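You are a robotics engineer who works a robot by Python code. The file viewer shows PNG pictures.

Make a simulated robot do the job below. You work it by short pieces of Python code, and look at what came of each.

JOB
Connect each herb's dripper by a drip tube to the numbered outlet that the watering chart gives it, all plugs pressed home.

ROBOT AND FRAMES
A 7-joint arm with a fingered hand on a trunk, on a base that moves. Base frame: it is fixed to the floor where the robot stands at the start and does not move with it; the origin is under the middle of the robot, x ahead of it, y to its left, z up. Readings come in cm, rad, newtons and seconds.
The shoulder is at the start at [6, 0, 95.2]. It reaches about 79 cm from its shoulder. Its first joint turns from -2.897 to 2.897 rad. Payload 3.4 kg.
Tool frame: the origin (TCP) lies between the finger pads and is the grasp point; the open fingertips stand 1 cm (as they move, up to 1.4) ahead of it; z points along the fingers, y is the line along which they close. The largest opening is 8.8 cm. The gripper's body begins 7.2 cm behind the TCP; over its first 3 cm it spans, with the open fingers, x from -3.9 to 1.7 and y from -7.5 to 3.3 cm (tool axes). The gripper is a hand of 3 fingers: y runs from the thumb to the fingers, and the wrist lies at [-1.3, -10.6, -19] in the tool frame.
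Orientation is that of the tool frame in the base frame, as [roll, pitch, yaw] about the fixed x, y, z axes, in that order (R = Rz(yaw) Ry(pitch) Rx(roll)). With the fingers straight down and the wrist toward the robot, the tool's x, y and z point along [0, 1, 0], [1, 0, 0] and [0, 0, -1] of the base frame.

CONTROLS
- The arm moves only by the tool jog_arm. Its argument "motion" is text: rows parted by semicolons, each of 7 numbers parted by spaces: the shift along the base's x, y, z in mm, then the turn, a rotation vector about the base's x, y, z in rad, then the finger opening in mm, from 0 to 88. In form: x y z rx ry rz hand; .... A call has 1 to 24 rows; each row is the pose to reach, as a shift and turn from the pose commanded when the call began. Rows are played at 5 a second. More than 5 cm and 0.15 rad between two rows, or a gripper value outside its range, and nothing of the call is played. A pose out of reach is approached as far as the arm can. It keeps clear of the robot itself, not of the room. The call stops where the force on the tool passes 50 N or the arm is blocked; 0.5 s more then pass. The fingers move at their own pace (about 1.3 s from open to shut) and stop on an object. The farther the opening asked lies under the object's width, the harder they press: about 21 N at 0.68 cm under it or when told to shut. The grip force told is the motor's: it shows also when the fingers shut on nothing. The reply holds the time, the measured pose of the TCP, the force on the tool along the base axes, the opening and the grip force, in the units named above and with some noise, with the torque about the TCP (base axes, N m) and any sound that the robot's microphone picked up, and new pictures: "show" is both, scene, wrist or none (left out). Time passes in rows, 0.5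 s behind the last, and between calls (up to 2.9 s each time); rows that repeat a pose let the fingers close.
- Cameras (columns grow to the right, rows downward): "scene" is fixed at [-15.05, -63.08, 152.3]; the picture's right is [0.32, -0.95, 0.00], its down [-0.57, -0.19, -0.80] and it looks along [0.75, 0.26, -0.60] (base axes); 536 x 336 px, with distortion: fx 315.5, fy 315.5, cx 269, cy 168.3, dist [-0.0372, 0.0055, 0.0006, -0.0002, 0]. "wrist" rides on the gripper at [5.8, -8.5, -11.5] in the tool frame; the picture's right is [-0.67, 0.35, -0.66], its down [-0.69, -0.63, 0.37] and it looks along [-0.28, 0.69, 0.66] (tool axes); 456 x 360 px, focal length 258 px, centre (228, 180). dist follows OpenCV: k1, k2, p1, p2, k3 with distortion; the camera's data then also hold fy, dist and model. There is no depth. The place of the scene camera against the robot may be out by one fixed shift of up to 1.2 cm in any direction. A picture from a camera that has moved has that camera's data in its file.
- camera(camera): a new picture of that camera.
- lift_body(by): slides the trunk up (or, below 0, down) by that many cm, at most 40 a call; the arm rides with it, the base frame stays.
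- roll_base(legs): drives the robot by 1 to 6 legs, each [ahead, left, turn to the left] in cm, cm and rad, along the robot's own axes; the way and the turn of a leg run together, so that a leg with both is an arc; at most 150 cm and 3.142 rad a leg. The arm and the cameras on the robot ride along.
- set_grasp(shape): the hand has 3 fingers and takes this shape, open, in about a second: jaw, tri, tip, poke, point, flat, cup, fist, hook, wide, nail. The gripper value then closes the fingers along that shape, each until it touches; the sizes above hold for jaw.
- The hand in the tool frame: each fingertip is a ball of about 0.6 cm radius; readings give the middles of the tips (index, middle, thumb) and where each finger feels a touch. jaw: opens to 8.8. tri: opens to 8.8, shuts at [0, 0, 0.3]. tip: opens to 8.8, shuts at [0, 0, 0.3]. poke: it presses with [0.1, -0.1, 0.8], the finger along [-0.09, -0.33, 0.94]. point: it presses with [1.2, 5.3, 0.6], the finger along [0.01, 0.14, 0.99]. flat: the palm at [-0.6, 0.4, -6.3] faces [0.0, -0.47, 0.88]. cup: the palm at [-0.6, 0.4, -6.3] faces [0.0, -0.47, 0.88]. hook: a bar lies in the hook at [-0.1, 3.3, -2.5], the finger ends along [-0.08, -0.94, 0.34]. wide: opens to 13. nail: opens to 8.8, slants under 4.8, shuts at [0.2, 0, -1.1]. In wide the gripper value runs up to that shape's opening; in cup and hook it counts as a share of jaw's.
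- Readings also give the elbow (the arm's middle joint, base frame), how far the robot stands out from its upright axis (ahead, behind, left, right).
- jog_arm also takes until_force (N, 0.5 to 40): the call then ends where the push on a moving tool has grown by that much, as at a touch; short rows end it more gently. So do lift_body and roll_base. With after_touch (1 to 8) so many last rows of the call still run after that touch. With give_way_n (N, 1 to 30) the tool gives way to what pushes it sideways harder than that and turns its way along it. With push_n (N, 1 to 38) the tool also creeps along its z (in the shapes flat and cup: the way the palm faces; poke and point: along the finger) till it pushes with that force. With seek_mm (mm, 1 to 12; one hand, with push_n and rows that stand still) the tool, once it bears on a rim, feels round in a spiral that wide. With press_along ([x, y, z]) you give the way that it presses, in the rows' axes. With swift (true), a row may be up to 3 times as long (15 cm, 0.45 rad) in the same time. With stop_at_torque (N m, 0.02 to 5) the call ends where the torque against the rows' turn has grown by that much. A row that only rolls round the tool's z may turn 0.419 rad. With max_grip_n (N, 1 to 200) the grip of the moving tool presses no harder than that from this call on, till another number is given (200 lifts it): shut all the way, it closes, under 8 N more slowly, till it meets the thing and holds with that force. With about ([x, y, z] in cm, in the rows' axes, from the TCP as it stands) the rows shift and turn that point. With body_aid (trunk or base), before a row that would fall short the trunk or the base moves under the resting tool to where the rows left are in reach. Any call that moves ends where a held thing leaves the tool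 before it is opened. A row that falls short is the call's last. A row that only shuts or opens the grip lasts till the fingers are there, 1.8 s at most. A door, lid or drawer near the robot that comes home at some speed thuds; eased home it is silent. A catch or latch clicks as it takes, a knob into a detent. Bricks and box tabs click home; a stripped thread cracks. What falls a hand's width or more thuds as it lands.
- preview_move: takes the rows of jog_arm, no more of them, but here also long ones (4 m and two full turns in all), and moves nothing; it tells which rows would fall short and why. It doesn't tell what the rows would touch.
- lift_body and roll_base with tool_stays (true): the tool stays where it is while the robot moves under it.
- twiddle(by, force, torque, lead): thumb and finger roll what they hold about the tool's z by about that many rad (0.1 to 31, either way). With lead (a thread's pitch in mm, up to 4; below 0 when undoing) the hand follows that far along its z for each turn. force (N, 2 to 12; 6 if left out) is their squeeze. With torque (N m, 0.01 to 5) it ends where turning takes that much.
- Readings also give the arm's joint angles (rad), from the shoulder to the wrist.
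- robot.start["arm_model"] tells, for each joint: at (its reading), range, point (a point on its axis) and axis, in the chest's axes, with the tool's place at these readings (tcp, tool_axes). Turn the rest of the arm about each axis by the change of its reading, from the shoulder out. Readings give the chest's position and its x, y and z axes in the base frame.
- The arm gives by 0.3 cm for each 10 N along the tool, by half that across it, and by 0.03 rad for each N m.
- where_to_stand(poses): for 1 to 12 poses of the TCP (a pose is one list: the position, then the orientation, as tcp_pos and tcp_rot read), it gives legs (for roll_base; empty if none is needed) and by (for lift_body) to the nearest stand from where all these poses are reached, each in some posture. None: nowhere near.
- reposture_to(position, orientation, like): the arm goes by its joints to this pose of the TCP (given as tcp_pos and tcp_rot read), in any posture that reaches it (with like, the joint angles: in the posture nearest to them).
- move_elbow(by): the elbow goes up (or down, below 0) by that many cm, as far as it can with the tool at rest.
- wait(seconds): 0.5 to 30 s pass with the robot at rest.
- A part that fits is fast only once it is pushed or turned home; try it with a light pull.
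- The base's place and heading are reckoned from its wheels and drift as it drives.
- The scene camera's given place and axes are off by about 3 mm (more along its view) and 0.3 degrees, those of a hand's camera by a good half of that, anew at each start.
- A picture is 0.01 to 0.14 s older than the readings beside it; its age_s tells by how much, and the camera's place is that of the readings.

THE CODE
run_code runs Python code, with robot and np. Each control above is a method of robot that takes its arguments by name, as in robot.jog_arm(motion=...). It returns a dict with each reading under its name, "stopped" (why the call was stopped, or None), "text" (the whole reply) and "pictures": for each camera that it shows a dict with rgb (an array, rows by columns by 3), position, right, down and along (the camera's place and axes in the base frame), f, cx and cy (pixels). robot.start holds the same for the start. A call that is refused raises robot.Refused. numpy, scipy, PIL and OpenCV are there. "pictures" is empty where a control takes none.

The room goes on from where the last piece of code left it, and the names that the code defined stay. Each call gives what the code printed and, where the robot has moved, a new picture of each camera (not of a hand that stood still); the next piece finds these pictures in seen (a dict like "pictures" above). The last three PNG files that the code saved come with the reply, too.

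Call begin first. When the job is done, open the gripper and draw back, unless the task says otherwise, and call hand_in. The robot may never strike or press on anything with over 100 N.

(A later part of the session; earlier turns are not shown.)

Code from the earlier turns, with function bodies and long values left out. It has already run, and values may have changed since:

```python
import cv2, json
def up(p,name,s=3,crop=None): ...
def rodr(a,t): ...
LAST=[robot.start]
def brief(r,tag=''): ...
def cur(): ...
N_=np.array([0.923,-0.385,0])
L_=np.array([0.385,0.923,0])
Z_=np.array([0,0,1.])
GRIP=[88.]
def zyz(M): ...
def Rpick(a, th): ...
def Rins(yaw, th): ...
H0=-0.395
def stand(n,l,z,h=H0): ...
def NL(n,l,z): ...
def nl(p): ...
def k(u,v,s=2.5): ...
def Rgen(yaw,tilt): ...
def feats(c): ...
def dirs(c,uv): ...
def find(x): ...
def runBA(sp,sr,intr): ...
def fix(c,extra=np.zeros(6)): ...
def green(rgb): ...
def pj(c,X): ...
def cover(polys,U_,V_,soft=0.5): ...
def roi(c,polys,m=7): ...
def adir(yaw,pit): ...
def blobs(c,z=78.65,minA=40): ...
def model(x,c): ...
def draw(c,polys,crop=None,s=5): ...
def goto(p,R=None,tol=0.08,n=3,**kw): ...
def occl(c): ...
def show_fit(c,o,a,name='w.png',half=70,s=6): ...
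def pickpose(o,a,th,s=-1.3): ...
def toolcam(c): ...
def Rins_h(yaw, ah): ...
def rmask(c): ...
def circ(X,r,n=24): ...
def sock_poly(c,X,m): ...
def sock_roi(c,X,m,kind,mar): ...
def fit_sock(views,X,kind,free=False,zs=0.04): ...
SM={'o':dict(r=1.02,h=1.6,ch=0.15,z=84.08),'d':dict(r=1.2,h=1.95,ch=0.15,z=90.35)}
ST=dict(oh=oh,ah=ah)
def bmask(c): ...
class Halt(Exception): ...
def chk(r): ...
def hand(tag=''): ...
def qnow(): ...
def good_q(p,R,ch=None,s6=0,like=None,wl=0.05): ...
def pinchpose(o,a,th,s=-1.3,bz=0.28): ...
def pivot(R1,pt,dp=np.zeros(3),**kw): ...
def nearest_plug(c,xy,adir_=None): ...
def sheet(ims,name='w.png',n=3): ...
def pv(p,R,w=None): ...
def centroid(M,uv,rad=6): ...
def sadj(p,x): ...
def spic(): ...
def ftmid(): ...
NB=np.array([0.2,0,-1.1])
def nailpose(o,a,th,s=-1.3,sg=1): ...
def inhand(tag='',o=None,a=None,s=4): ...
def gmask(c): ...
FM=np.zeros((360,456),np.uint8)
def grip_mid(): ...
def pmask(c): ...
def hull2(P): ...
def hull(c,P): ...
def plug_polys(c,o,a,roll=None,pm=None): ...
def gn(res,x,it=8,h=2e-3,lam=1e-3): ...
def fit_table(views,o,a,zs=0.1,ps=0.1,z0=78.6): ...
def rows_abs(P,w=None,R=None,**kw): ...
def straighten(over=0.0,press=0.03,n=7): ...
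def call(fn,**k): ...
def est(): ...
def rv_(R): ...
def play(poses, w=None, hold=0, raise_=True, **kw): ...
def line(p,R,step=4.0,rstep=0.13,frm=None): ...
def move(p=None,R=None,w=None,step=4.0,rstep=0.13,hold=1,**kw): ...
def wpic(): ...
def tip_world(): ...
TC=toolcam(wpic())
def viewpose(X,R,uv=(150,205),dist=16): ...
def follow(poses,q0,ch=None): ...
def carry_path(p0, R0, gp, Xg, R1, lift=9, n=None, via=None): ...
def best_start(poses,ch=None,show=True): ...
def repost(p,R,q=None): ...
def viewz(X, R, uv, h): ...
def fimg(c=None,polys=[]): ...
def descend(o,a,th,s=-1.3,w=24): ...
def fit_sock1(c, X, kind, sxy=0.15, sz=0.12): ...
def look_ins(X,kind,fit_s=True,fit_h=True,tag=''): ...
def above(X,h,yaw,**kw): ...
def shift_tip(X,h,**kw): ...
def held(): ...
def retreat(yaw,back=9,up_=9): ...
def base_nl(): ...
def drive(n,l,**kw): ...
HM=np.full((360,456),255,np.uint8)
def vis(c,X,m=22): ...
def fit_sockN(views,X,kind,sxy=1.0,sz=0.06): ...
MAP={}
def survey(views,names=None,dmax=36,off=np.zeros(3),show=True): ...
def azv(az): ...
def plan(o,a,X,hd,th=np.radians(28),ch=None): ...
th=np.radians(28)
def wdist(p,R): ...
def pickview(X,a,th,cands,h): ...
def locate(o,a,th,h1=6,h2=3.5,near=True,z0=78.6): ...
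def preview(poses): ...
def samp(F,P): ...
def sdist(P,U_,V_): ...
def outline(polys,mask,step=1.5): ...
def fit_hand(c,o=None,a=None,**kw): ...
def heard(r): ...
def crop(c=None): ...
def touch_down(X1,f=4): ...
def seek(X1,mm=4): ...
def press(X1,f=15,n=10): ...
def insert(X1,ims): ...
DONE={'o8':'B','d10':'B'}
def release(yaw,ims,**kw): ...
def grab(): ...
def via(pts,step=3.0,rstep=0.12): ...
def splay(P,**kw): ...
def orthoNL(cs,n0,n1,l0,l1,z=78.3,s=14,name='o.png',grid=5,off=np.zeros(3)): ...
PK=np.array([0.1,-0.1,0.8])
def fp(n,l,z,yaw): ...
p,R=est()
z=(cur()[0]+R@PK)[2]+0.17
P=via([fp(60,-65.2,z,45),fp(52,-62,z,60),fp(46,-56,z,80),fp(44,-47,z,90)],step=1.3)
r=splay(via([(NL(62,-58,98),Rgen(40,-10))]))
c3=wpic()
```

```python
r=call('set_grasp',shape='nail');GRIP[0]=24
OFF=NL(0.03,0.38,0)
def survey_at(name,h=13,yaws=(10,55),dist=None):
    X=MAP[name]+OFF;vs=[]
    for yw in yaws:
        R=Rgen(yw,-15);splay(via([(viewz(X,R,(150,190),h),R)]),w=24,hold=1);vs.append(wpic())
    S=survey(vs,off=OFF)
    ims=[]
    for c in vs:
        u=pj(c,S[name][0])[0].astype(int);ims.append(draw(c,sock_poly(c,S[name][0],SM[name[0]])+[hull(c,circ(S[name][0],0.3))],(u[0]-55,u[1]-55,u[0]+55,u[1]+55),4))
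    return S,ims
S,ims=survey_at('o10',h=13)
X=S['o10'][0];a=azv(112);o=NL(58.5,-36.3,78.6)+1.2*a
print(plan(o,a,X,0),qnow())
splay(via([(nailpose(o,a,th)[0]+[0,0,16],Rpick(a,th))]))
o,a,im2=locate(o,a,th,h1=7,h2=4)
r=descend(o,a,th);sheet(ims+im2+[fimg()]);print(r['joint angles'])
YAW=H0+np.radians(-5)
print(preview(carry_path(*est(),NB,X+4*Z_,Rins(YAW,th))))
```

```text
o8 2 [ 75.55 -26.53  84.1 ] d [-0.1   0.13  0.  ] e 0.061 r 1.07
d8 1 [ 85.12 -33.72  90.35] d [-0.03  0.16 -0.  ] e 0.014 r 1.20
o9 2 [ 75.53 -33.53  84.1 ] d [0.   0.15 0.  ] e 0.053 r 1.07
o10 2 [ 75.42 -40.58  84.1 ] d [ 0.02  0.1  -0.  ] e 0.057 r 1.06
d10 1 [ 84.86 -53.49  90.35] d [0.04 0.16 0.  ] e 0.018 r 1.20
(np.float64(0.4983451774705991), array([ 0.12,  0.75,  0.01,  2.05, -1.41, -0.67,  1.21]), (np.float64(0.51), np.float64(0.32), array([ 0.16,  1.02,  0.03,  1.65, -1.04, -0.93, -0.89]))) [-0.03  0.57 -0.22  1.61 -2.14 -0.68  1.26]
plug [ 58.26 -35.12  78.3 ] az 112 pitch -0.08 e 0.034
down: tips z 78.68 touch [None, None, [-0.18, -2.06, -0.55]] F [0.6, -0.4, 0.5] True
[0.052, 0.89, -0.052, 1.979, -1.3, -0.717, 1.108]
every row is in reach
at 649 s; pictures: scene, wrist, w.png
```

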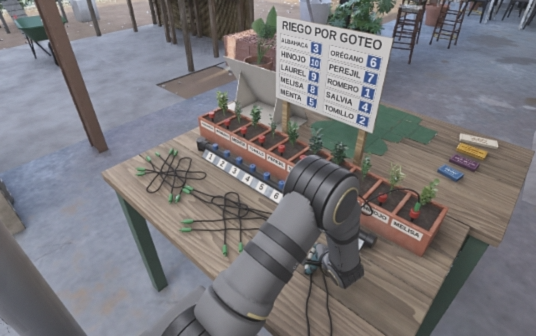

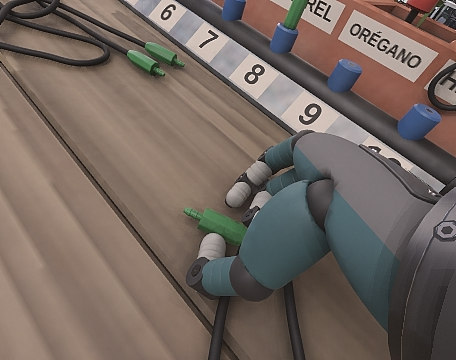

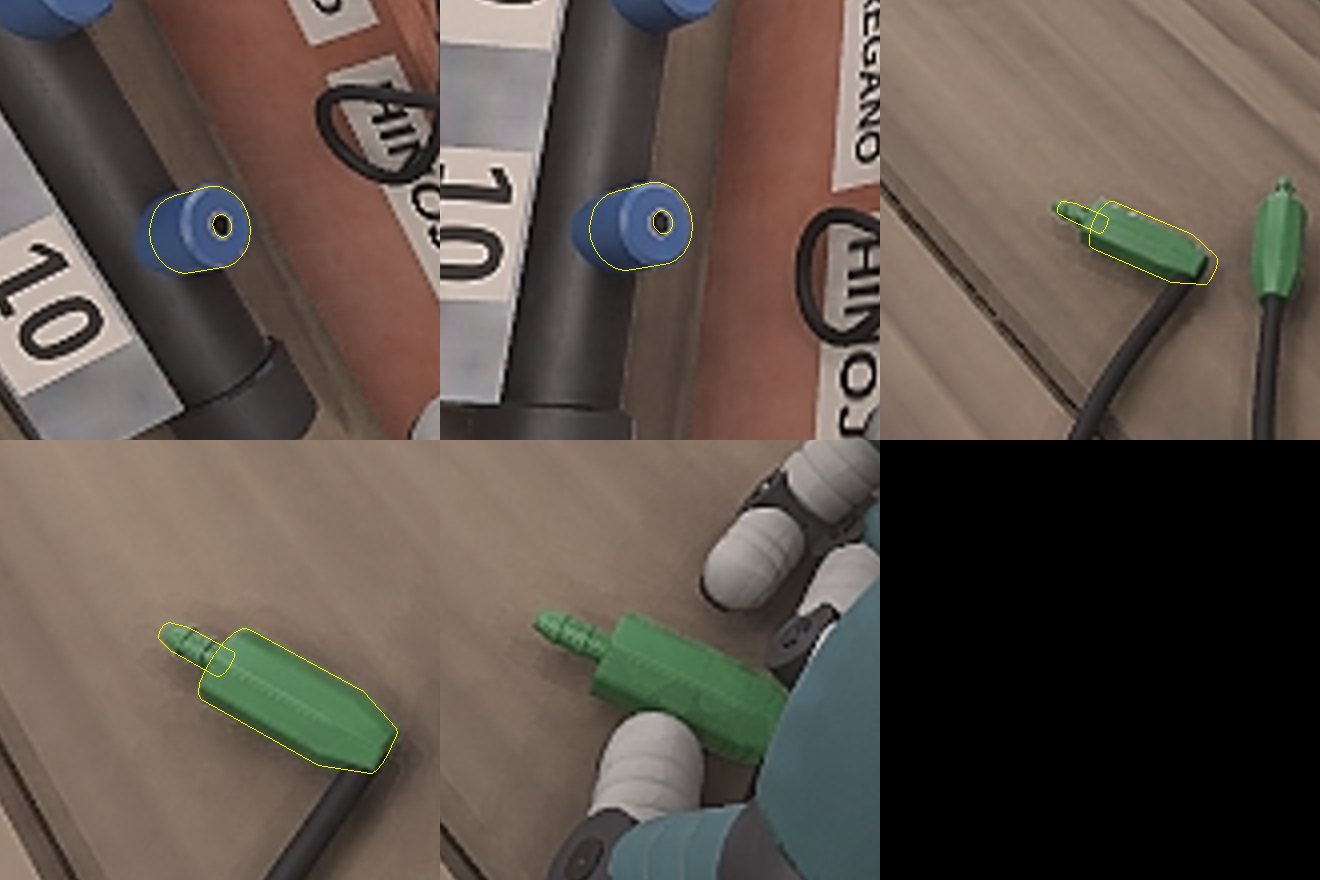

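```python
def fit_close(o,a,z0=None):
    # plug between the open fingers, one close view
    global HM
    c=wpic();keep=HM
    HM=np.full((360,456),255,np.uint8);cv2.fillPoly(HM,[np.array([[190,275],[200,240],[207,231],[222,231],[228,245],[238,240],[241,215],[224,208],[224,192],[250,158],[456,130],[456,360],[185,360]])],0)
    try: o2,a2,e=fit_table([c],o,a,zs=0.03,ps=0.05,z0=o[2] if z0 is None else z0)
    finally: HM=keep
    return o2,a2,e,c
def descend(o,a,th,s=-1.35,w=24,first=True):
    z0=o[2] if o[2]>78.9 else 78.57
    p,R=nailpose(o,a,th,s)
    if first: move(p+[0,0,2.5],R,w=w,hold=0)
    zb=max((o+s*a)[2],78.65);p[2]=zb-(R@NB)[2]
    move(p+[0,0,0.7],R,step=1.0,hold=1,until_force=5)
    o2,a2,e,c=fit_close(o,a,z0);d=(o2+s*a2)-(o+s*a);d[2]=0
    if e<0.12 and np.linalg.norm(d)<0.9: p=p+d
    print('close fit d',nl(d),'e %.3f'%e)
    P=[(p+[0,0,0.6],R)]*2+[(p+[0,0,0.5-0.1*i],R) for i in range(9)]
    r=play(P,until_force=2.0,raise_=False)
    print('down: tips z %.2f'%(cur()[0]+cur()[1]@ftmid())[2],'touch',r.get('touch'),'F',r['wrist_force'],bool(r['stopped']));return r
def locate(o,a,th,h1=6,h2=3.5,near=True,z0=78.6,zs=0.08):
    move(*pickview(o-1.2*a,a,th,[(165,165),(190,150),(150,200)],h1),w=24);c1=wpic()
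    o,a,e=nearest_plug(c1,o-1.2*a,a) if near else fit_table([c1],o,a,z0=z0)
    move(*pickview(o-1.2*a,a,th,[(140,250),(135,285),(150,325)],h2));c2=wpic()
    o,a,e=fit_table([c1,c2],o,a,zs=zs,ps=0.2,z0=z0);print('plug',nl(o),'az %.0f pitch %.2f e %.3f'%(np.degrees(np.arctan2(a@L_,a@N_)),a[2],e))
    return o,a,[show_fit(c1,o,a,None,55,4),show_fit(c2,o,a,None,55,4)]
def carry(X,kind,YAW,ims,via_=None,lift=8,h=2.2,thg=None):
    ah=ST['ah']
    R1=Rins_h(YAW,ah);gp=ST['oh']+1.2*ah
    r=play(carry_path(*est(),gp,X+h*Z_,R1,lift=lift,via=via_),hold=1)
    X1,im=look_ins(X,kind);ims.append(im);return X1
def safe_above(X1,h,YAW,kind,maxtilt=0.0):
    # keep the camera off the table and the manifold
    R=Rins_h(YAW,ST['ah']);zc=(X1-1.3*Z_-R@(ST['oh']+1.2*ST['ah'])+R@TC['position'])[2]
    lim=81.6 if kind=='o' else 86.5
    if zc<lim:
        an=min((lim-zc)/12,0.3);R=rodr(R[:,1],-an)@R;print('camera low, lean %.2f'%an)
    return move(X1+h*Z_-R@(ST['oh']+1.2*ST['ah']),R,step=1.5)
o[2]=78.57
r=descend(o,a,th,first=False);ims=[cv2.resize(fimg(),(520,440))]
ims.append(grab())
X1=carry(X,'o',YAW,ims)
sheet(ims);up(ST['c'],'w2.png',2)
```

```text
close fit d [-0.31 -0.25  0.  ] e 0.020
down: tips z 78.75 touch None F [-1.1, -0.8, 0.1] True
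shut z 77.65 w 0.67 g 4.5 tips [[0.34, 0.63, -1.02], [-0.68, -0.16, -4.74], [0.18, -1.32, -1.17]] touch [[0.17, 0.49, -0.87], None, [0.25, -0.89, -0.89]] mF [0.38, -0.17, 2.26]
lift th 31.1 ay -0.00 e 0.227 off 0.10 s -1.47 w 0.48 g 20.1 tip px [180.08 203.58]
 t661 th 26.8 ay 0.01 e 0.273 s -1.45| dsock [-0.09  0.17  0.01] 0.03 | tip-sock [-0.2   0.08  2.1 ] tilt [-0.07  0.02] w 0.49 g 20.1
at 661 s; pictures: scene, wrist, w.png, w2.png
```

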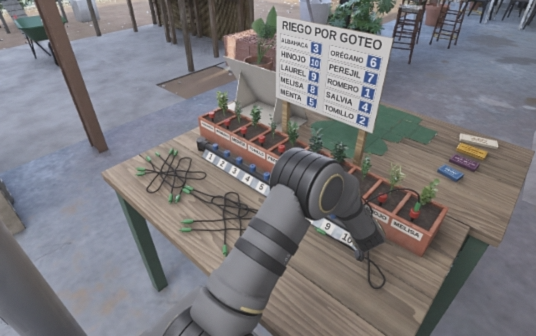

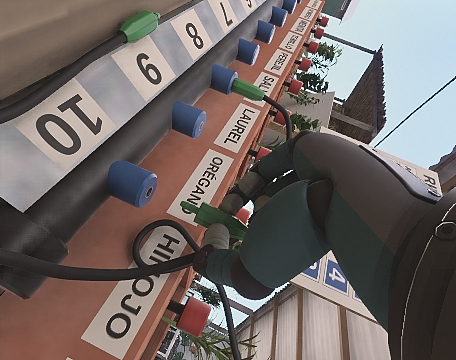

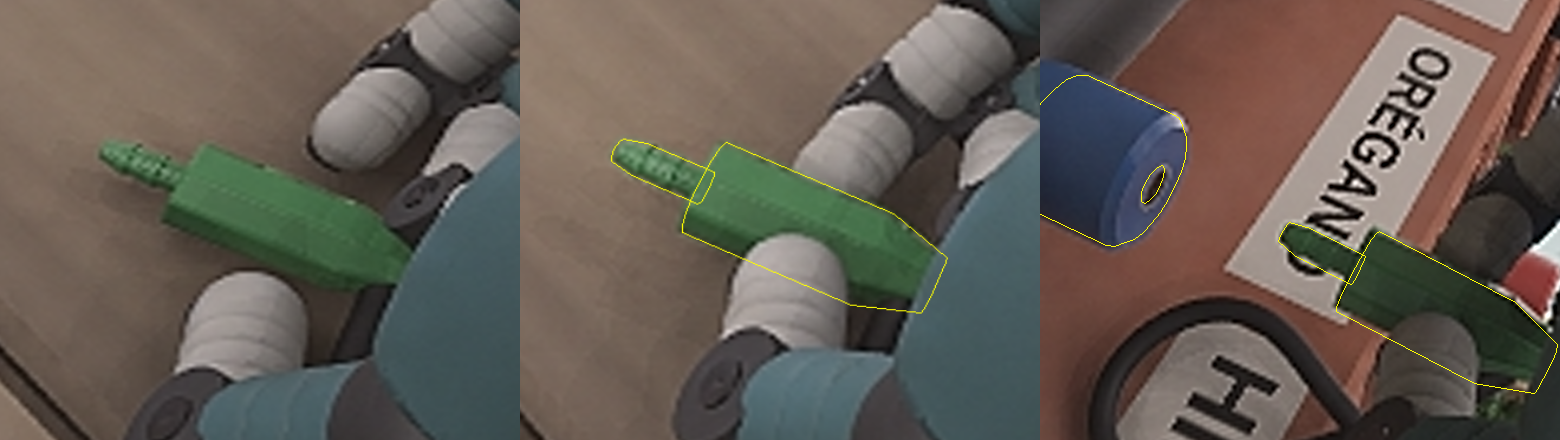

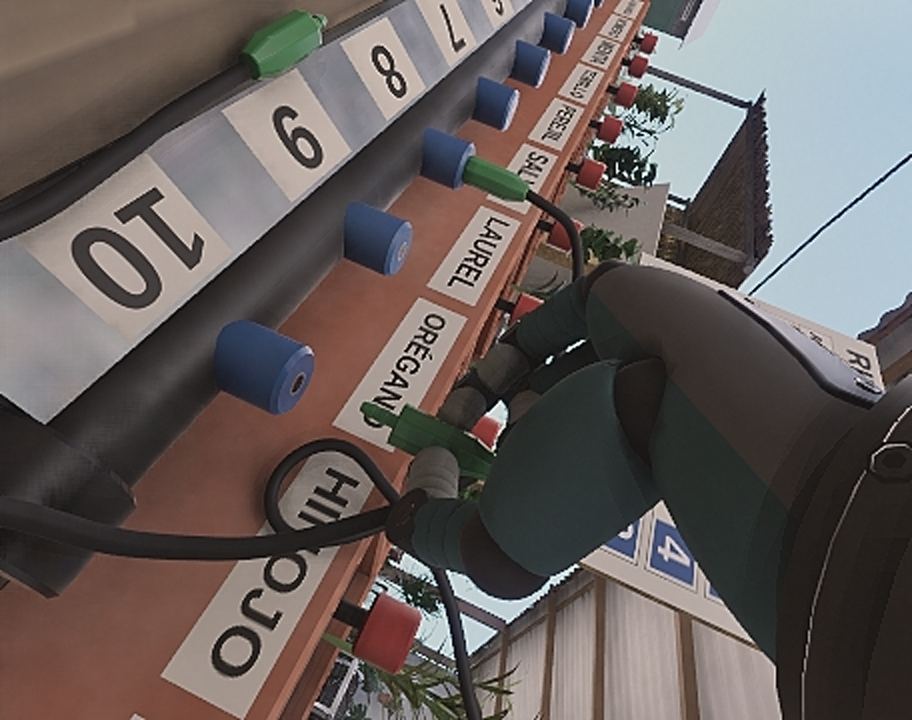

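```python
def press(X1,f=19,n=8):
    z0=cur()[0].copy();r=move(hold=n,push_n=f,press_along=[0,0,-1],raise_=False,max_grip_n=200);dep=X1[2]-tip_world()[0][2]
    print('press: depth %.2f'%dep,nl(cur()[0]-z0),'F',r.get('mean force'),'g',r['grip_force'],(r['stopped'] or '')[:90],heard(r));return dep,r
def ease():
    F=np.array(LAST[0].get('mean force') or LAST[0]['wrist_force'])*[1,1,0];f=np.linalg.norm(F)
    if f>1.0: move(est()[0]+F/f*min(0.05*f,0.15),hold=2,raise_=False)
def insert(X1,ims):
    dep=touch_down(X1);ims.append(crop())
    if not held(): raise Halt('lost')
    snap=bool(heard(LAST[0]))
    if dep<0.28:
        dep,r=seek(X1);ims.append(crop());snap|=bool(heard(r))
        if dep<0.45 or not held(): return False
    for i in range(3):
        dep,r=press(X1,19 if i<2 else 22,8);snap|=bool(heard(r))
        if not held() or r['stopped']: break
        if snap:
            if r['mean force'][2]<13: ease();dep,r=press(X1,17,4)
            break
        if dep<0.55 or dep>1.9: break
        ease()
    ims.append(crop());return snap
def align(X,X1,kind,YAW,ims):
    r=safe_above(X1,0.55,YAW,kind);X2,im=look_ins((X+X1)/2,kind);ims.append(im)
    t,aw=tip_world()
    if np.linalg.norm(aw[:2])>0.16 or np.linalg.norm((t-X2)[:2])>0.45:
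        r=safe_above(X2,0.55,YAW,kind);X2,im=look_ins((X+X2)/2,kind);ims.append(im)
    if ST['e']>0.55 or ST['es']>0.2 or not held(): raise Halt('poor fit')
    return X2
ims=[]
try:
    X2=align(X,X1,'o',YAW,ims);ok=insert(X2,ims);print(ok)
finally: sheet(ims)
```

```text
t665 th 22.9 ay -0.03 e 0.312 s -1.30| dsock [-0.01 -0.05 -0.1 ] 0.02 | tip-sock [-0.2  -0.09  0.81] tilt [-0.07 -0.03] w 0.49 g 20.0
touch: depth 0.03 F [0.9, 1.4, 2.1] g 19.9 stopped in row 14: the force on the tool changed b []
seek: depth 0.25 [-0.21 -0.09 -0.24] F [0.1, 0.52, 5.13]  []
False
at 686 s; pictures: scene, wrist, w.png
```

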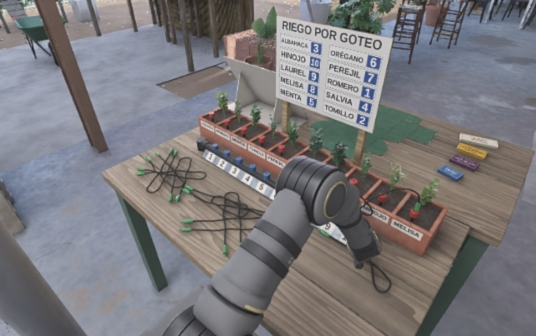

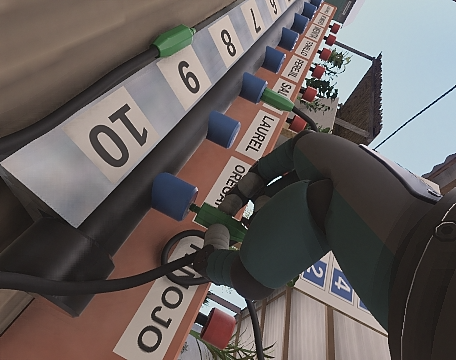

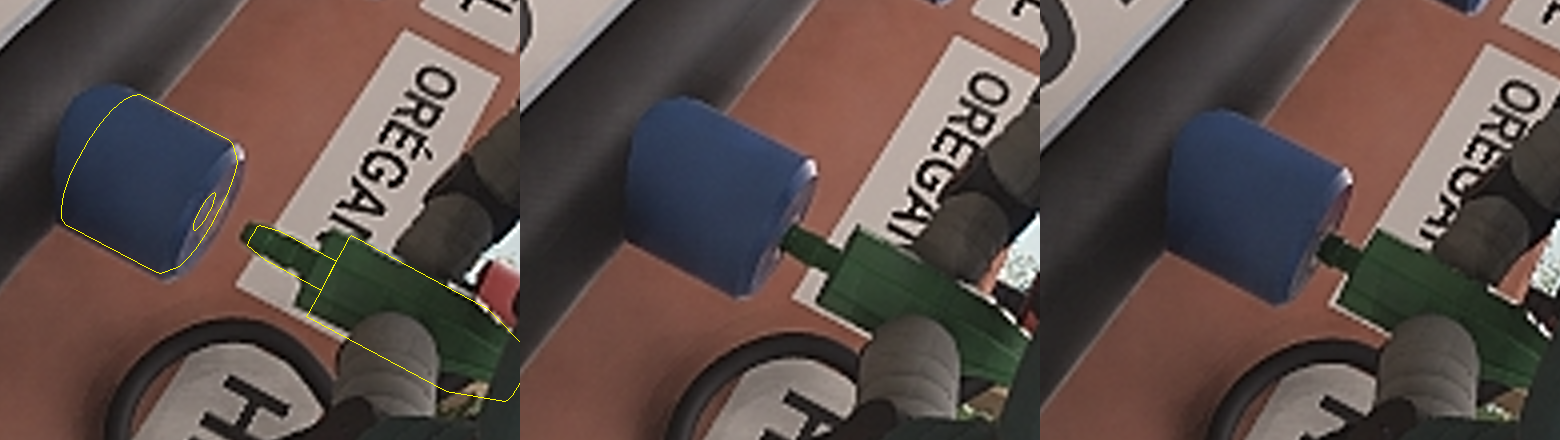

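```python
def press_home(X1,ims):
    snap=False;z0=cur()[0][2]
    for i in range(3):
        dep,r=press(X1,19 if i<2 else 22,8);snap|=bool(heard(r))
        if not held() or r['stopped']: break
        if snap:
            if r['mean force'][2]<13: ease();dep,r=press(X1,17,4)
            break
        if z0-cur()[0][2]>1.5: break
        ease()
    ims.append(crop());return snap
ims=[]
ok=press_home(X2,ims);print(ok);sheet(ims)
```

```text
press: depth 1.04 [-0.08  0.08 -0.79] F [1.74, 1.43, 11.21] g 20.7  ['heard: snap']
press: depth 1.08 [ 0.01  0.   -0.02] F [-0.45, -0.09, 16.11] g 20.9  []
True
at 690 s; pictures: scene, wrist, w.png
```

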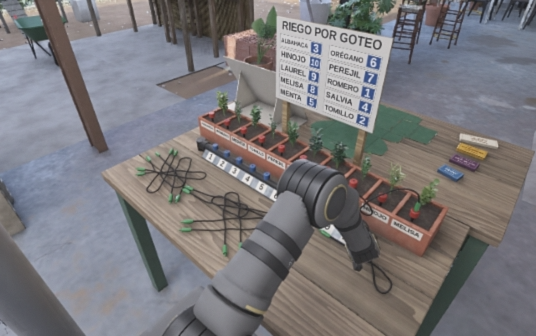

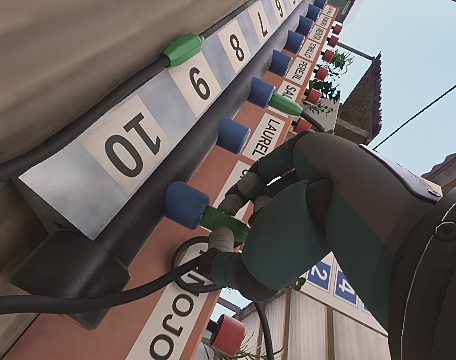

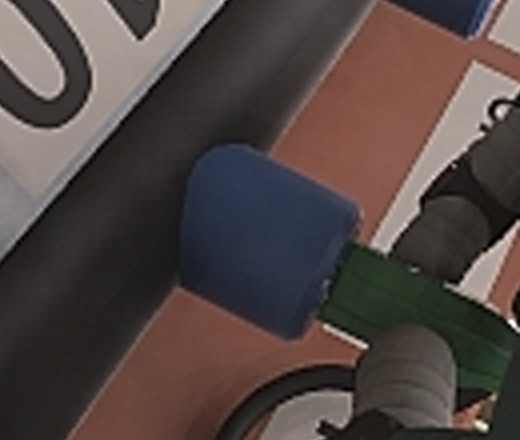

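```python
DONE['o10']='A'
def retreat(yaw,back=9,up_=9):
    p,R=est();h=np.array([np.cos(yaw),np.sin(yaw),0])
    r=play(line(p-3.5*h+0.8*Z_,R,0.9)+line(p-back*h+up_*Z_,R,2.5,frm=(p-3.5*h+0.8*Z_,R)),until_force=6,hold=2);print('retreat F',r.get('mean force'),heard(r))
def release(yaw,ims,**kw):
    h=np.array([np.cos(yaw),np.sin(yaw),0]);p,R=est()
    r=move(p+[0,0,0.15],w=22,hold=3,raise_=False);print('open',r['width'],r.get('touch'),r.get('mean force'),heard(r));ims.append(crop())
    retreat(yaw,**kw)
def overview(n=64,l=-44,z=103,yaw=35,tilt=-5,name='w2.png',s=2.5):
    splay(via([(NL(n,l,z),Rgen(yaw,tilt))]),hold=1);c=wpic();up(c,name,s)
    for b in blobs(c): print(nl(b['c']),'az %.0f'%np.degrees(np.arctan2(b['a']@L_,b['a']@N_)),b['A'],'len %.1f'%b['len'])
    return c
ims=[];release(YAW,ims);c=overview(66,-48,101);sheet(ims)
```

```text
open 2.42 [None, [-1.01, -0.07, -2.11], None] [-1.21, 1.22, 2.64] []
retreat F [-0.38, -0.11, 0.33] []
[ 64.72 -19.73  78.65] az -80 335 len 4.4
[ 67.39 -18.88  78.65] az -70 318 len 4.6
[ 70.57 -34.66  78.65] az 84 255 len 4.5
at 700 s; pictures: scene, wrist, w2.png, w.png
```

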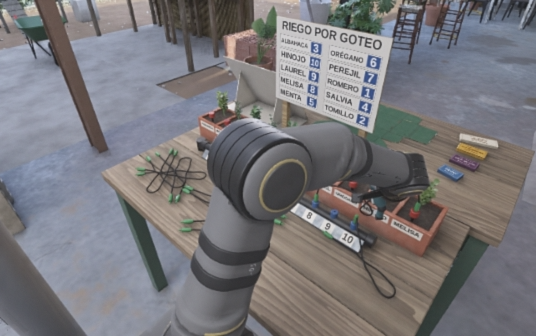

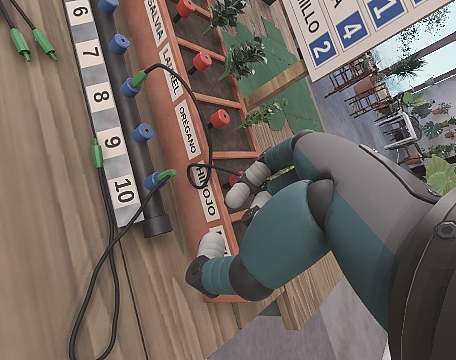

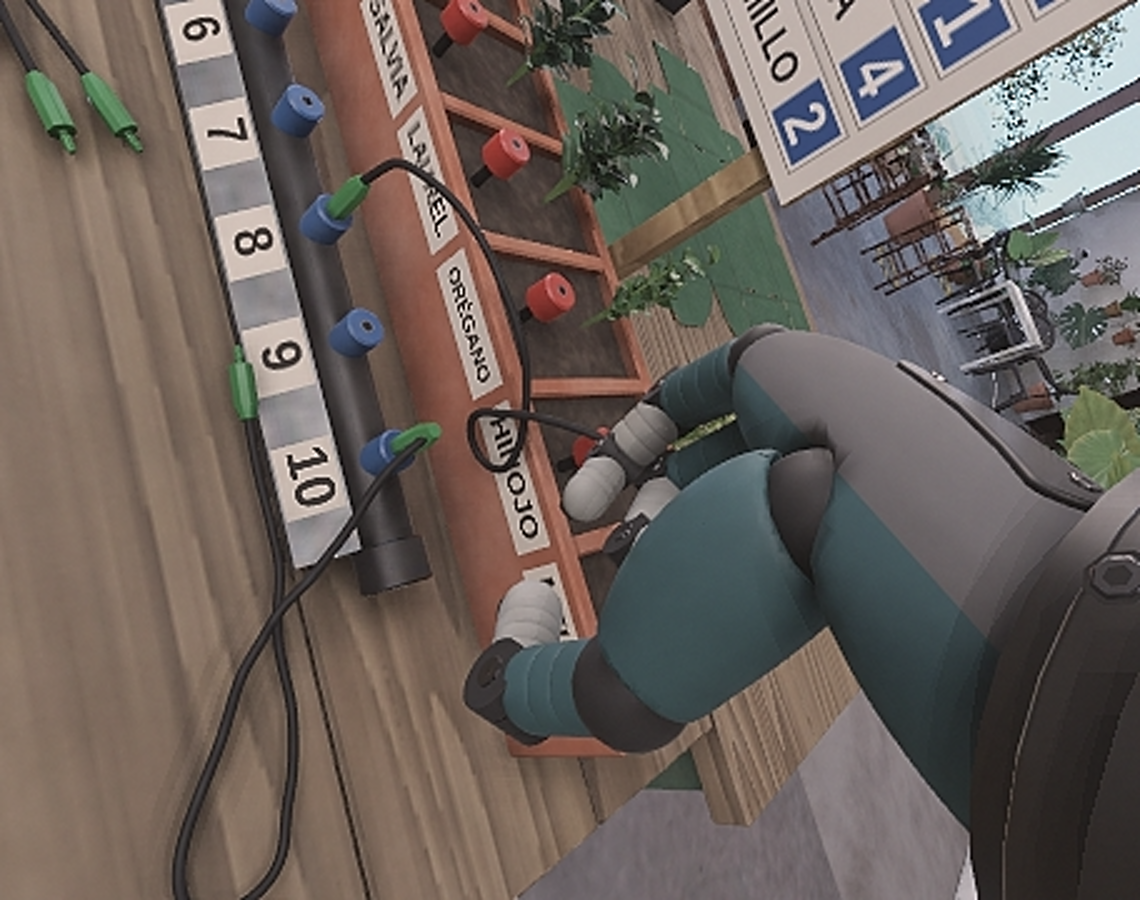

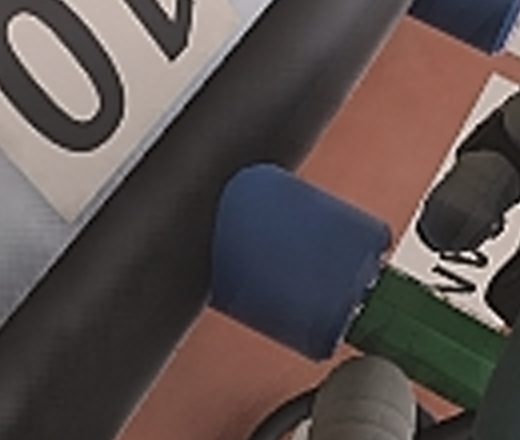

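```python
BC=np.array([0.15,0,0.25])
def poke_shape():
    call('set_grasp',shape='poke');GRIP[0]=0
def nail_shape():
    call('set_grasp',shape='nail');GRIP[0]=24
def rake(n0,l0,n1=65.5,l1=None,roll=25,yaw=0):
    # finger comes down on the plate behind a plug lying at n0, then draws it forward
    l1=l0 if l1 is None else l1
    R=rodr(L_,np.radians(-roll))@Rgen(yaw,0);f=lambda n,l,z:(NL(n,l,z)-R@BC,R)
    splay(via([f(n0-1,l0,90),f(n0+1.15,l0,82)]),hold=1);c=wpic()
    r=play(line(*f(n0+1.15,l0,79.0),step=0.15),until_force=2,raise_=False);hand('on plate')
    b=nl(est()[0]+R@BC);print('ball',b)
    dz=b[2]+0.12-78.85
    P=via([f(b[0],l0,b[2]+0.12),f(b[0]-dz*1.05,l0,78.85),f(n1,l1,78.85)],step=0.3)
    P=P[:8]+P[8::3]
    r=play(P,until_force=7,raise_=False);hand('raked');brief(r)
    move(est()[0]+[0,0,4]);return c
poke_shape()
c=rake(70.55,-35.0)
c=overview(64,-44,97);
```

```text
on plate z 80.26 w 0.03 g 0.0 tips [[0.15, -0.1, 0.16], [-0.76, -0.43, -3.9], [0.44, -0.22, -3.42]] touch [[0.55, 0.25, 0.85], None, None] mF None
ball [ 71.72 -35.13  80.03]
raked z 79.20 w 0.03 g 0.1 tips [[0.15, -0.1, 0.16], [-0.76, -0.43, -3.9], [0.5, -0.4, -3.4]] touch None mF None
 t=712 tcp [47.11, -57.66, 79.2] rot [2.699, -0.001, 1.177] F [-0.3, -0.2, -0.5] w 0.03 g 0.1 
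[ 64.75 -19.64  78.65] az -80 355 len 4.4
[ 67.43 -18.79  78.65] az -71 330 len 4.5
[ 66.14 -34.02  78.65] az 96 344 len 4.2
at 716 s; pictures: scene, wrist, w2.png
```

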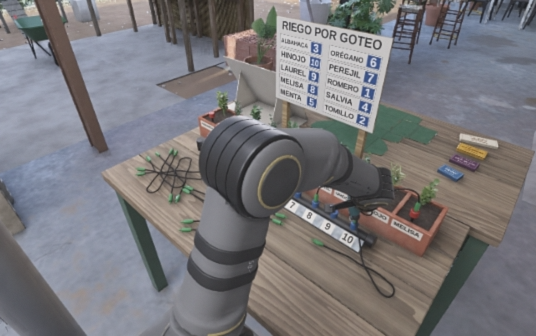

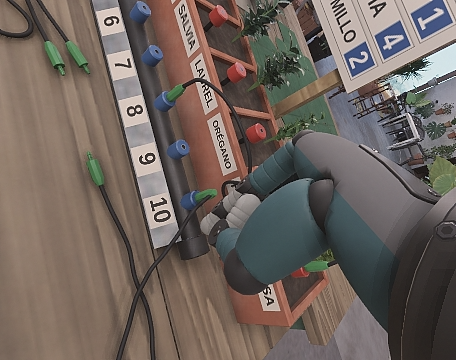

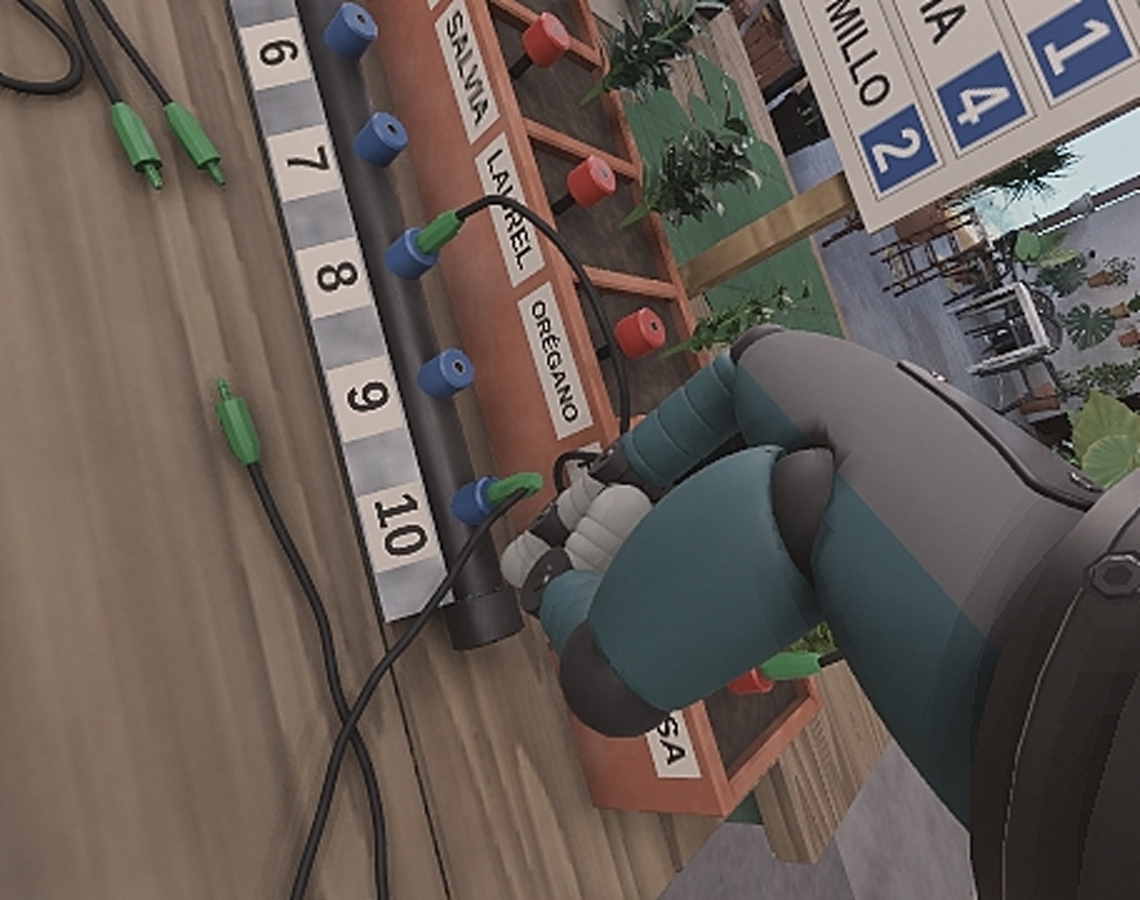

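```python
def _fh(c,s0=None,th0=None,ss=0.08,mask=None,span=(-40,25)):
    t=toolcam(c);mid,ln=grip_mid();s0=ST.get('s',1.35) if s0 is None else s0
    th0=np.arctan2(ST['ah'][2],ST['ah'][0]) if th0 is None else th0
    F=np.sqrt(c['rgb'].astype(np.float32)+8)*16;g,yel=pmask(c);g=(g*(1-0.7*yel)).astype(np.float32);mask=FM if mask is None else mask
    ad=lambda x:np.array([np.cos(x[3])*np.cos(x[4]),np.sin(x[4]),np.sin(x[3])*np.cos(x[4])])
    md=lambda x:plug_polys(t,x[:3],ad(x))
    def score(x,step,dd):
        pt,nn,_=outline(md(x),mask,step);pin,pout=pt-dd*nn,pt+dd*nn
        d=np.linalg.norm(samp(F,pin)-samp(F,pout),axis=-1);return (np.tanh(d/20)*(samp(g,pin)-0.3)*(1-0.6*samp(g,pout))).sum()/len(pt)
    best=[]
    for thd in th0+np.radians(np.arange(span[0],span[1],3.5)):
        for dv in (-0.12,0,0.12):
            for ds in (-0.36,-0.18,0,0.18,0.36):
                x=np.r_[0,0,0,thd,0];x[:3]=mid+(s0+ds)*ad(x)+[0,dv,0];best.append((score(x,2.5,2.0),x,ds))
    best.sort(key=lambda b:-b[0]);cands=[]
    for b in best:
        if all(b[2]!=q[2] or abs(b[1][3]-q[1][3])>0.13 for q in cands): cands.append(b)
        if len(cands)==3: break
    out=[]
    for _,x,_ in cands:
        for rng in (4.0,2.5,1.5):
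            pt,nn,idx=outline(md(x),mask);ts=np.arange(-rng,rng+.01,0.25);Pc=pt[:,None]+ts[None,:,None]*nn[:,None]
            d=np.linalg.norm(samp(F,Pc-0.7*nn[:,None])-samp(F,Pc+0.7*nn[:,None]),axis=-1);gi=samp(g,Pc-1.3*nn[:,None]);go=samp(g,Pc+1.3*nn[:,None])
            sc_=np.sqrt(d*15)*gi*(1-0.7*go)*np.exp(-ts**2/(2*(rng*1.3)**2));j=sc_.argmax(1);ii=np.arange(len(pt));E=Pc[ii,j];w=np.tanh(sc_[ii,j]/10)
            def res(x):
                P=md(x);e=np.where(idx==0,sdist(P[0],E[:,0],E[:,1]),sdist(P[1],E[:,0],E[:,1]));e=w*e/np.sqrt(1+(e/(0.5*rng))**2)
                aa=ad(x);d=mid-x[:3];s=d@aa;d=d-s*aa
                return np.r_[e,d/0.07*1.2,(aa@ln)/0.05*1.2,(s+s0)/ss*1.2]
            x,cst=gn(res,x,it=3)
        e=res(x)[:-5];q=(w*(np.abs(e)<0.5*w+1e-6)).mean();out.append((score(x,1.5,1.2),x,q))
    _,x,q=max(out,key=lambda o:o[0])
    return x[:3],ad(x),1-q
def grab():
    r=move(w=0,hold=6,max_grip_n=5,push_n=2,press_along=[0,0,-1]);print('shut w',r['width'],'g',r['grip_force'],r.get('touch'))
    if not held(): raise Halt('no hold')
    r=move(est()[0]+[0,0,1.2],step=0.6,hold=0,max_grip_n=20)
    if r['grip_force']>14: r=move(hold=0,max_grip_n=13)
    ST['s']=1.35;ST['ah']=np.array([np.cos(0.6),0,np.sin(0.6)])
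    im=inhand('lift')
    if not held(): raise Halt('no hold')
    return cv2.resize(im,(520,440))
def pick(n,l,az,X,hd=-5,h1=7,h2=4.5,thd=28,z0=78.6,go=True):
    th=np.radians(thd);a=azv(az);o=NL(n,l,z0)+1.2*a
    pl=plan(o,a,X,hd,th);print('plan',pl[0],pl[1],pl[2]);print('now',qnow())
    splay(via([(nailpose(o,a,th)[0]+[0,0,15],Rpick(a,th))]),w=24)
    o,a,ims=locate(o,a,th,h1=h1,h2=h2,z0=z0)
    descend(o,a,th);ims=[cv2.resize(i,(520,440)) for i in ims+[fimg()]]
    t=preview(carry_path(*est(),NB,X+4*Z_,Rins(H0+np.radians(hd),th))+[(X+1.2*Z_-Rins(H0+np.radians(hd),0.3)@NB,Rins(H0+np.radians(hd),0.3))]);print(t)
    if 'every row' not in t: sheet(ims);raise Halt(t)
    return ims
nail_shape();OFF=NL(0.03,0.25,0)
S,ims0=survey_at('d9',h=12,yaws=(5,45));X=S['d9'][0];YAW=H0+np.radians(-5)
ims=pick(66.1,-34.0,96,X)
try:
    ims.append(grab());X1=carry(X,'d',YAW,ims,lift=10,h=3)
finally: sheet(ims);sheet(ims0,'w1.png');up(ST['c'],'w2.png',2)
```

```text
d8 2 [ 85.12 -33.71  90.37] d [-0.03  0.17  0.02] e 0.027 r 1.21
d9 2 [ 85.02 -43.48  90.36] d [0.05 0.29 0.01] e 0.059 r 1.19
d10 1 [ 84.87 -53.3   90.35] d [0.06 0.35 0.  ] e 0.023 r 1.21
plan 0.48058631080396425 [-0.02  0.82 -0.    1.88 -1.11 -0.49  1.3 ] (np.float64(0.69), np.float64(0.27), array([ 0.04,  1.09, -0.17,  1.21, -1.14, -0.81, -0.42]))
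now [-0.13  0.89 -0.53  0.99 -2.13 -0.91  1.7 ]
plug [ 66.2  -32.97  78.63] az 96 pitch -0.03 e 0.029
close fit d [ 0.07 -0.02  0.  ] e 0.009
down: tips z 78.67 touch [[-0.2, 1.37, -0.46], None, None] F [0.2, -0.3, 1.7] True
every row is in reach
shut w 0.78 g 4.9 [[0.16, 0.52, -0.82], None, [0.26, -0.81, -1.05]]
lift th 27.2 ay -0.04 e 0.155 off -0.01 s -1.02 w 0.53 g 13.4 tip px [185.45 203.71]
 t740 th 9.8 ay 0.00 e 0.386 s -1.22| dsock [-0.01  0.14  0.  ] 0.04 | tip-sock [-0.64  0.07  2.93] tilt [-0.29  0.07] w 0.53 g 13.0
at 740 s; pictures: scene, wrist, w.png, w1.png, w2.png
```

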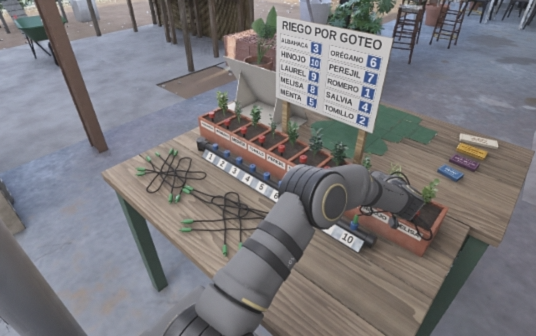

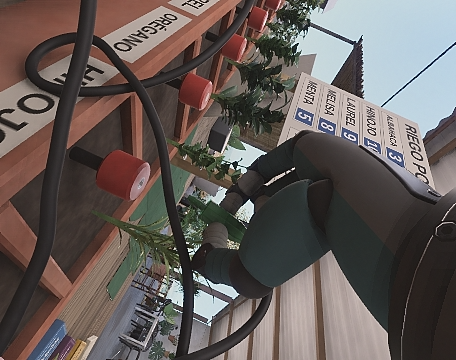

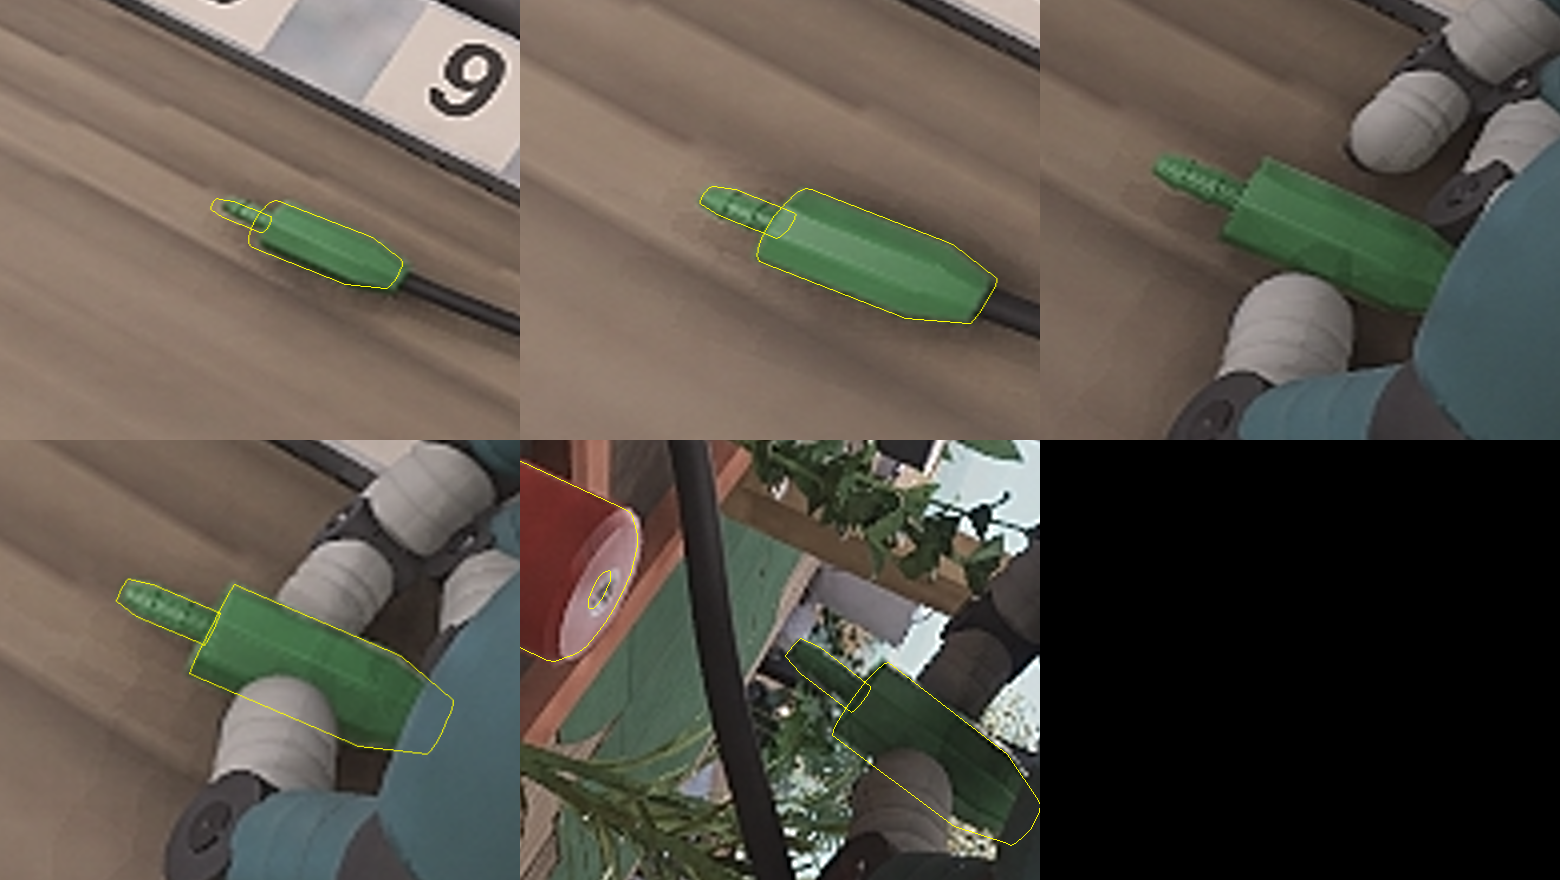

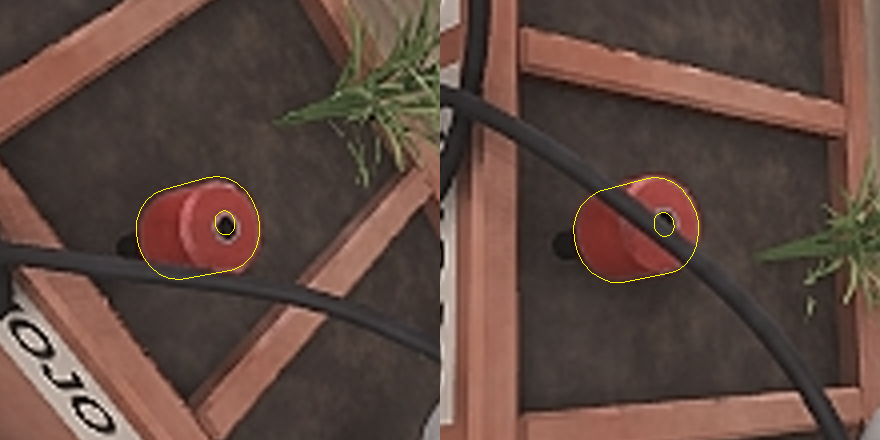

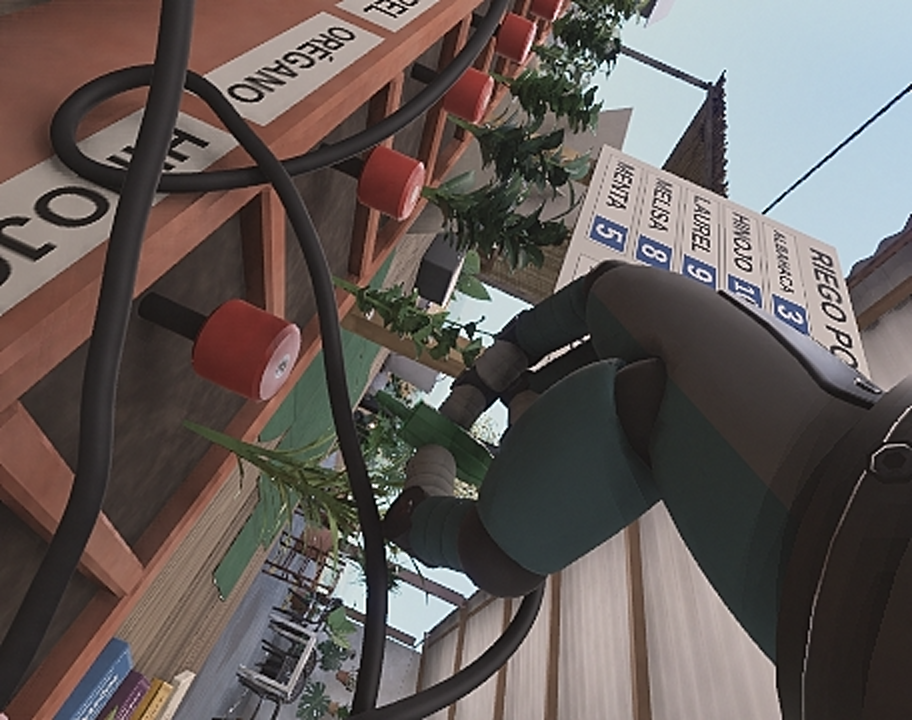

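```python
ims=[]
try:
    X2=align(X,X1,'d',YAW,ims)
finally: sheet(ims);up(ST['c'],'w2.png',2)
```

```text
t745 th 11.2 ay -0.03 e 0.411 s -1.02| dsock [0.04 0.02 0.08] 0.08 | tip-sock [ 0.02 -0.1   0.66] tilt [ 0.02 -0.03] w 0.48 g 13.0
at 745 s; pictures: scene, wrist, w.png, w2.png
```

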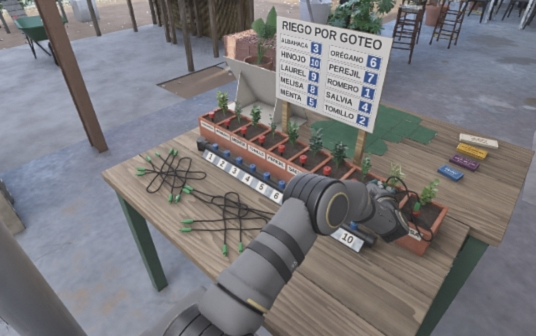

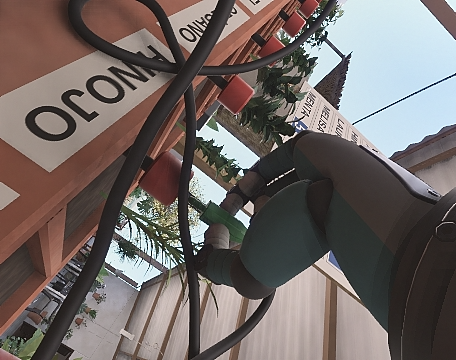

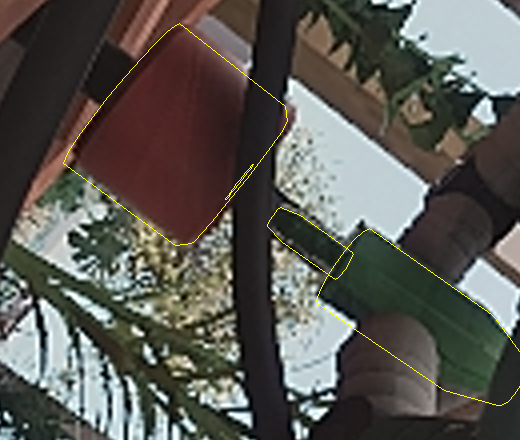

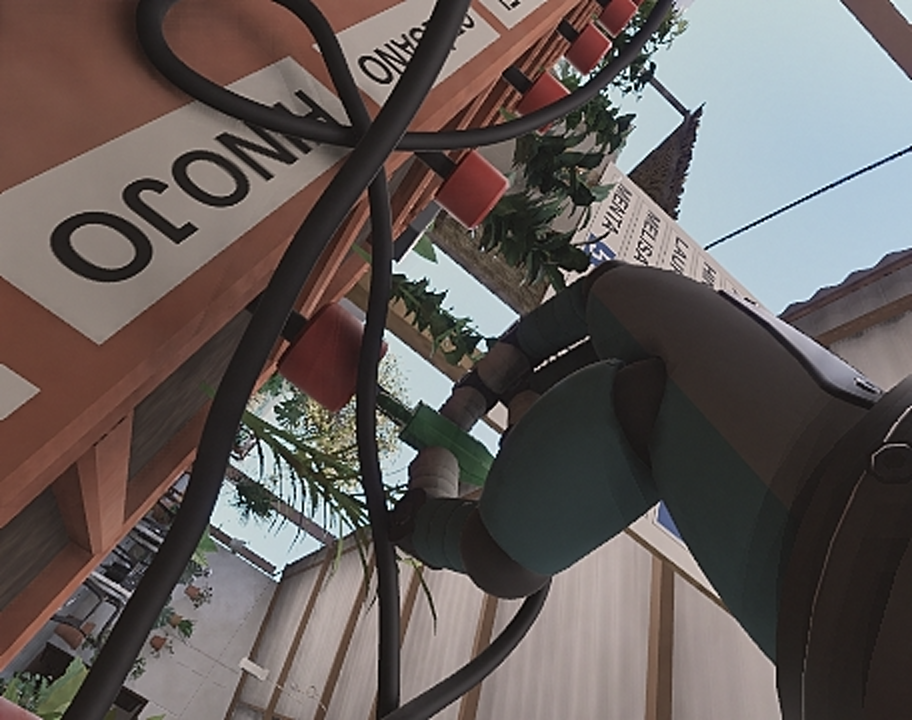

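```python
ims=[]
dep=touch_down(X2,4.5);ims.append(crop());hand()
sheet(ims)
```

```text
touch: depth -0.15 F [0.7, 0.9, 2.2] g 12.3 stopped in row 12: the force on the tool changed b []
 z 92.84 w 0.48 g 12.3 tips [[0.28, 0.73, -1.0], [-0.77, -0.16, -4.97], [0.1, -1.18, -1.22]] touch [[0.29, 0.39, -1.0], None, [0.18, -0.79, -1.21]] mF None
at 748 s; pictures: scene, wrist, w.png
```

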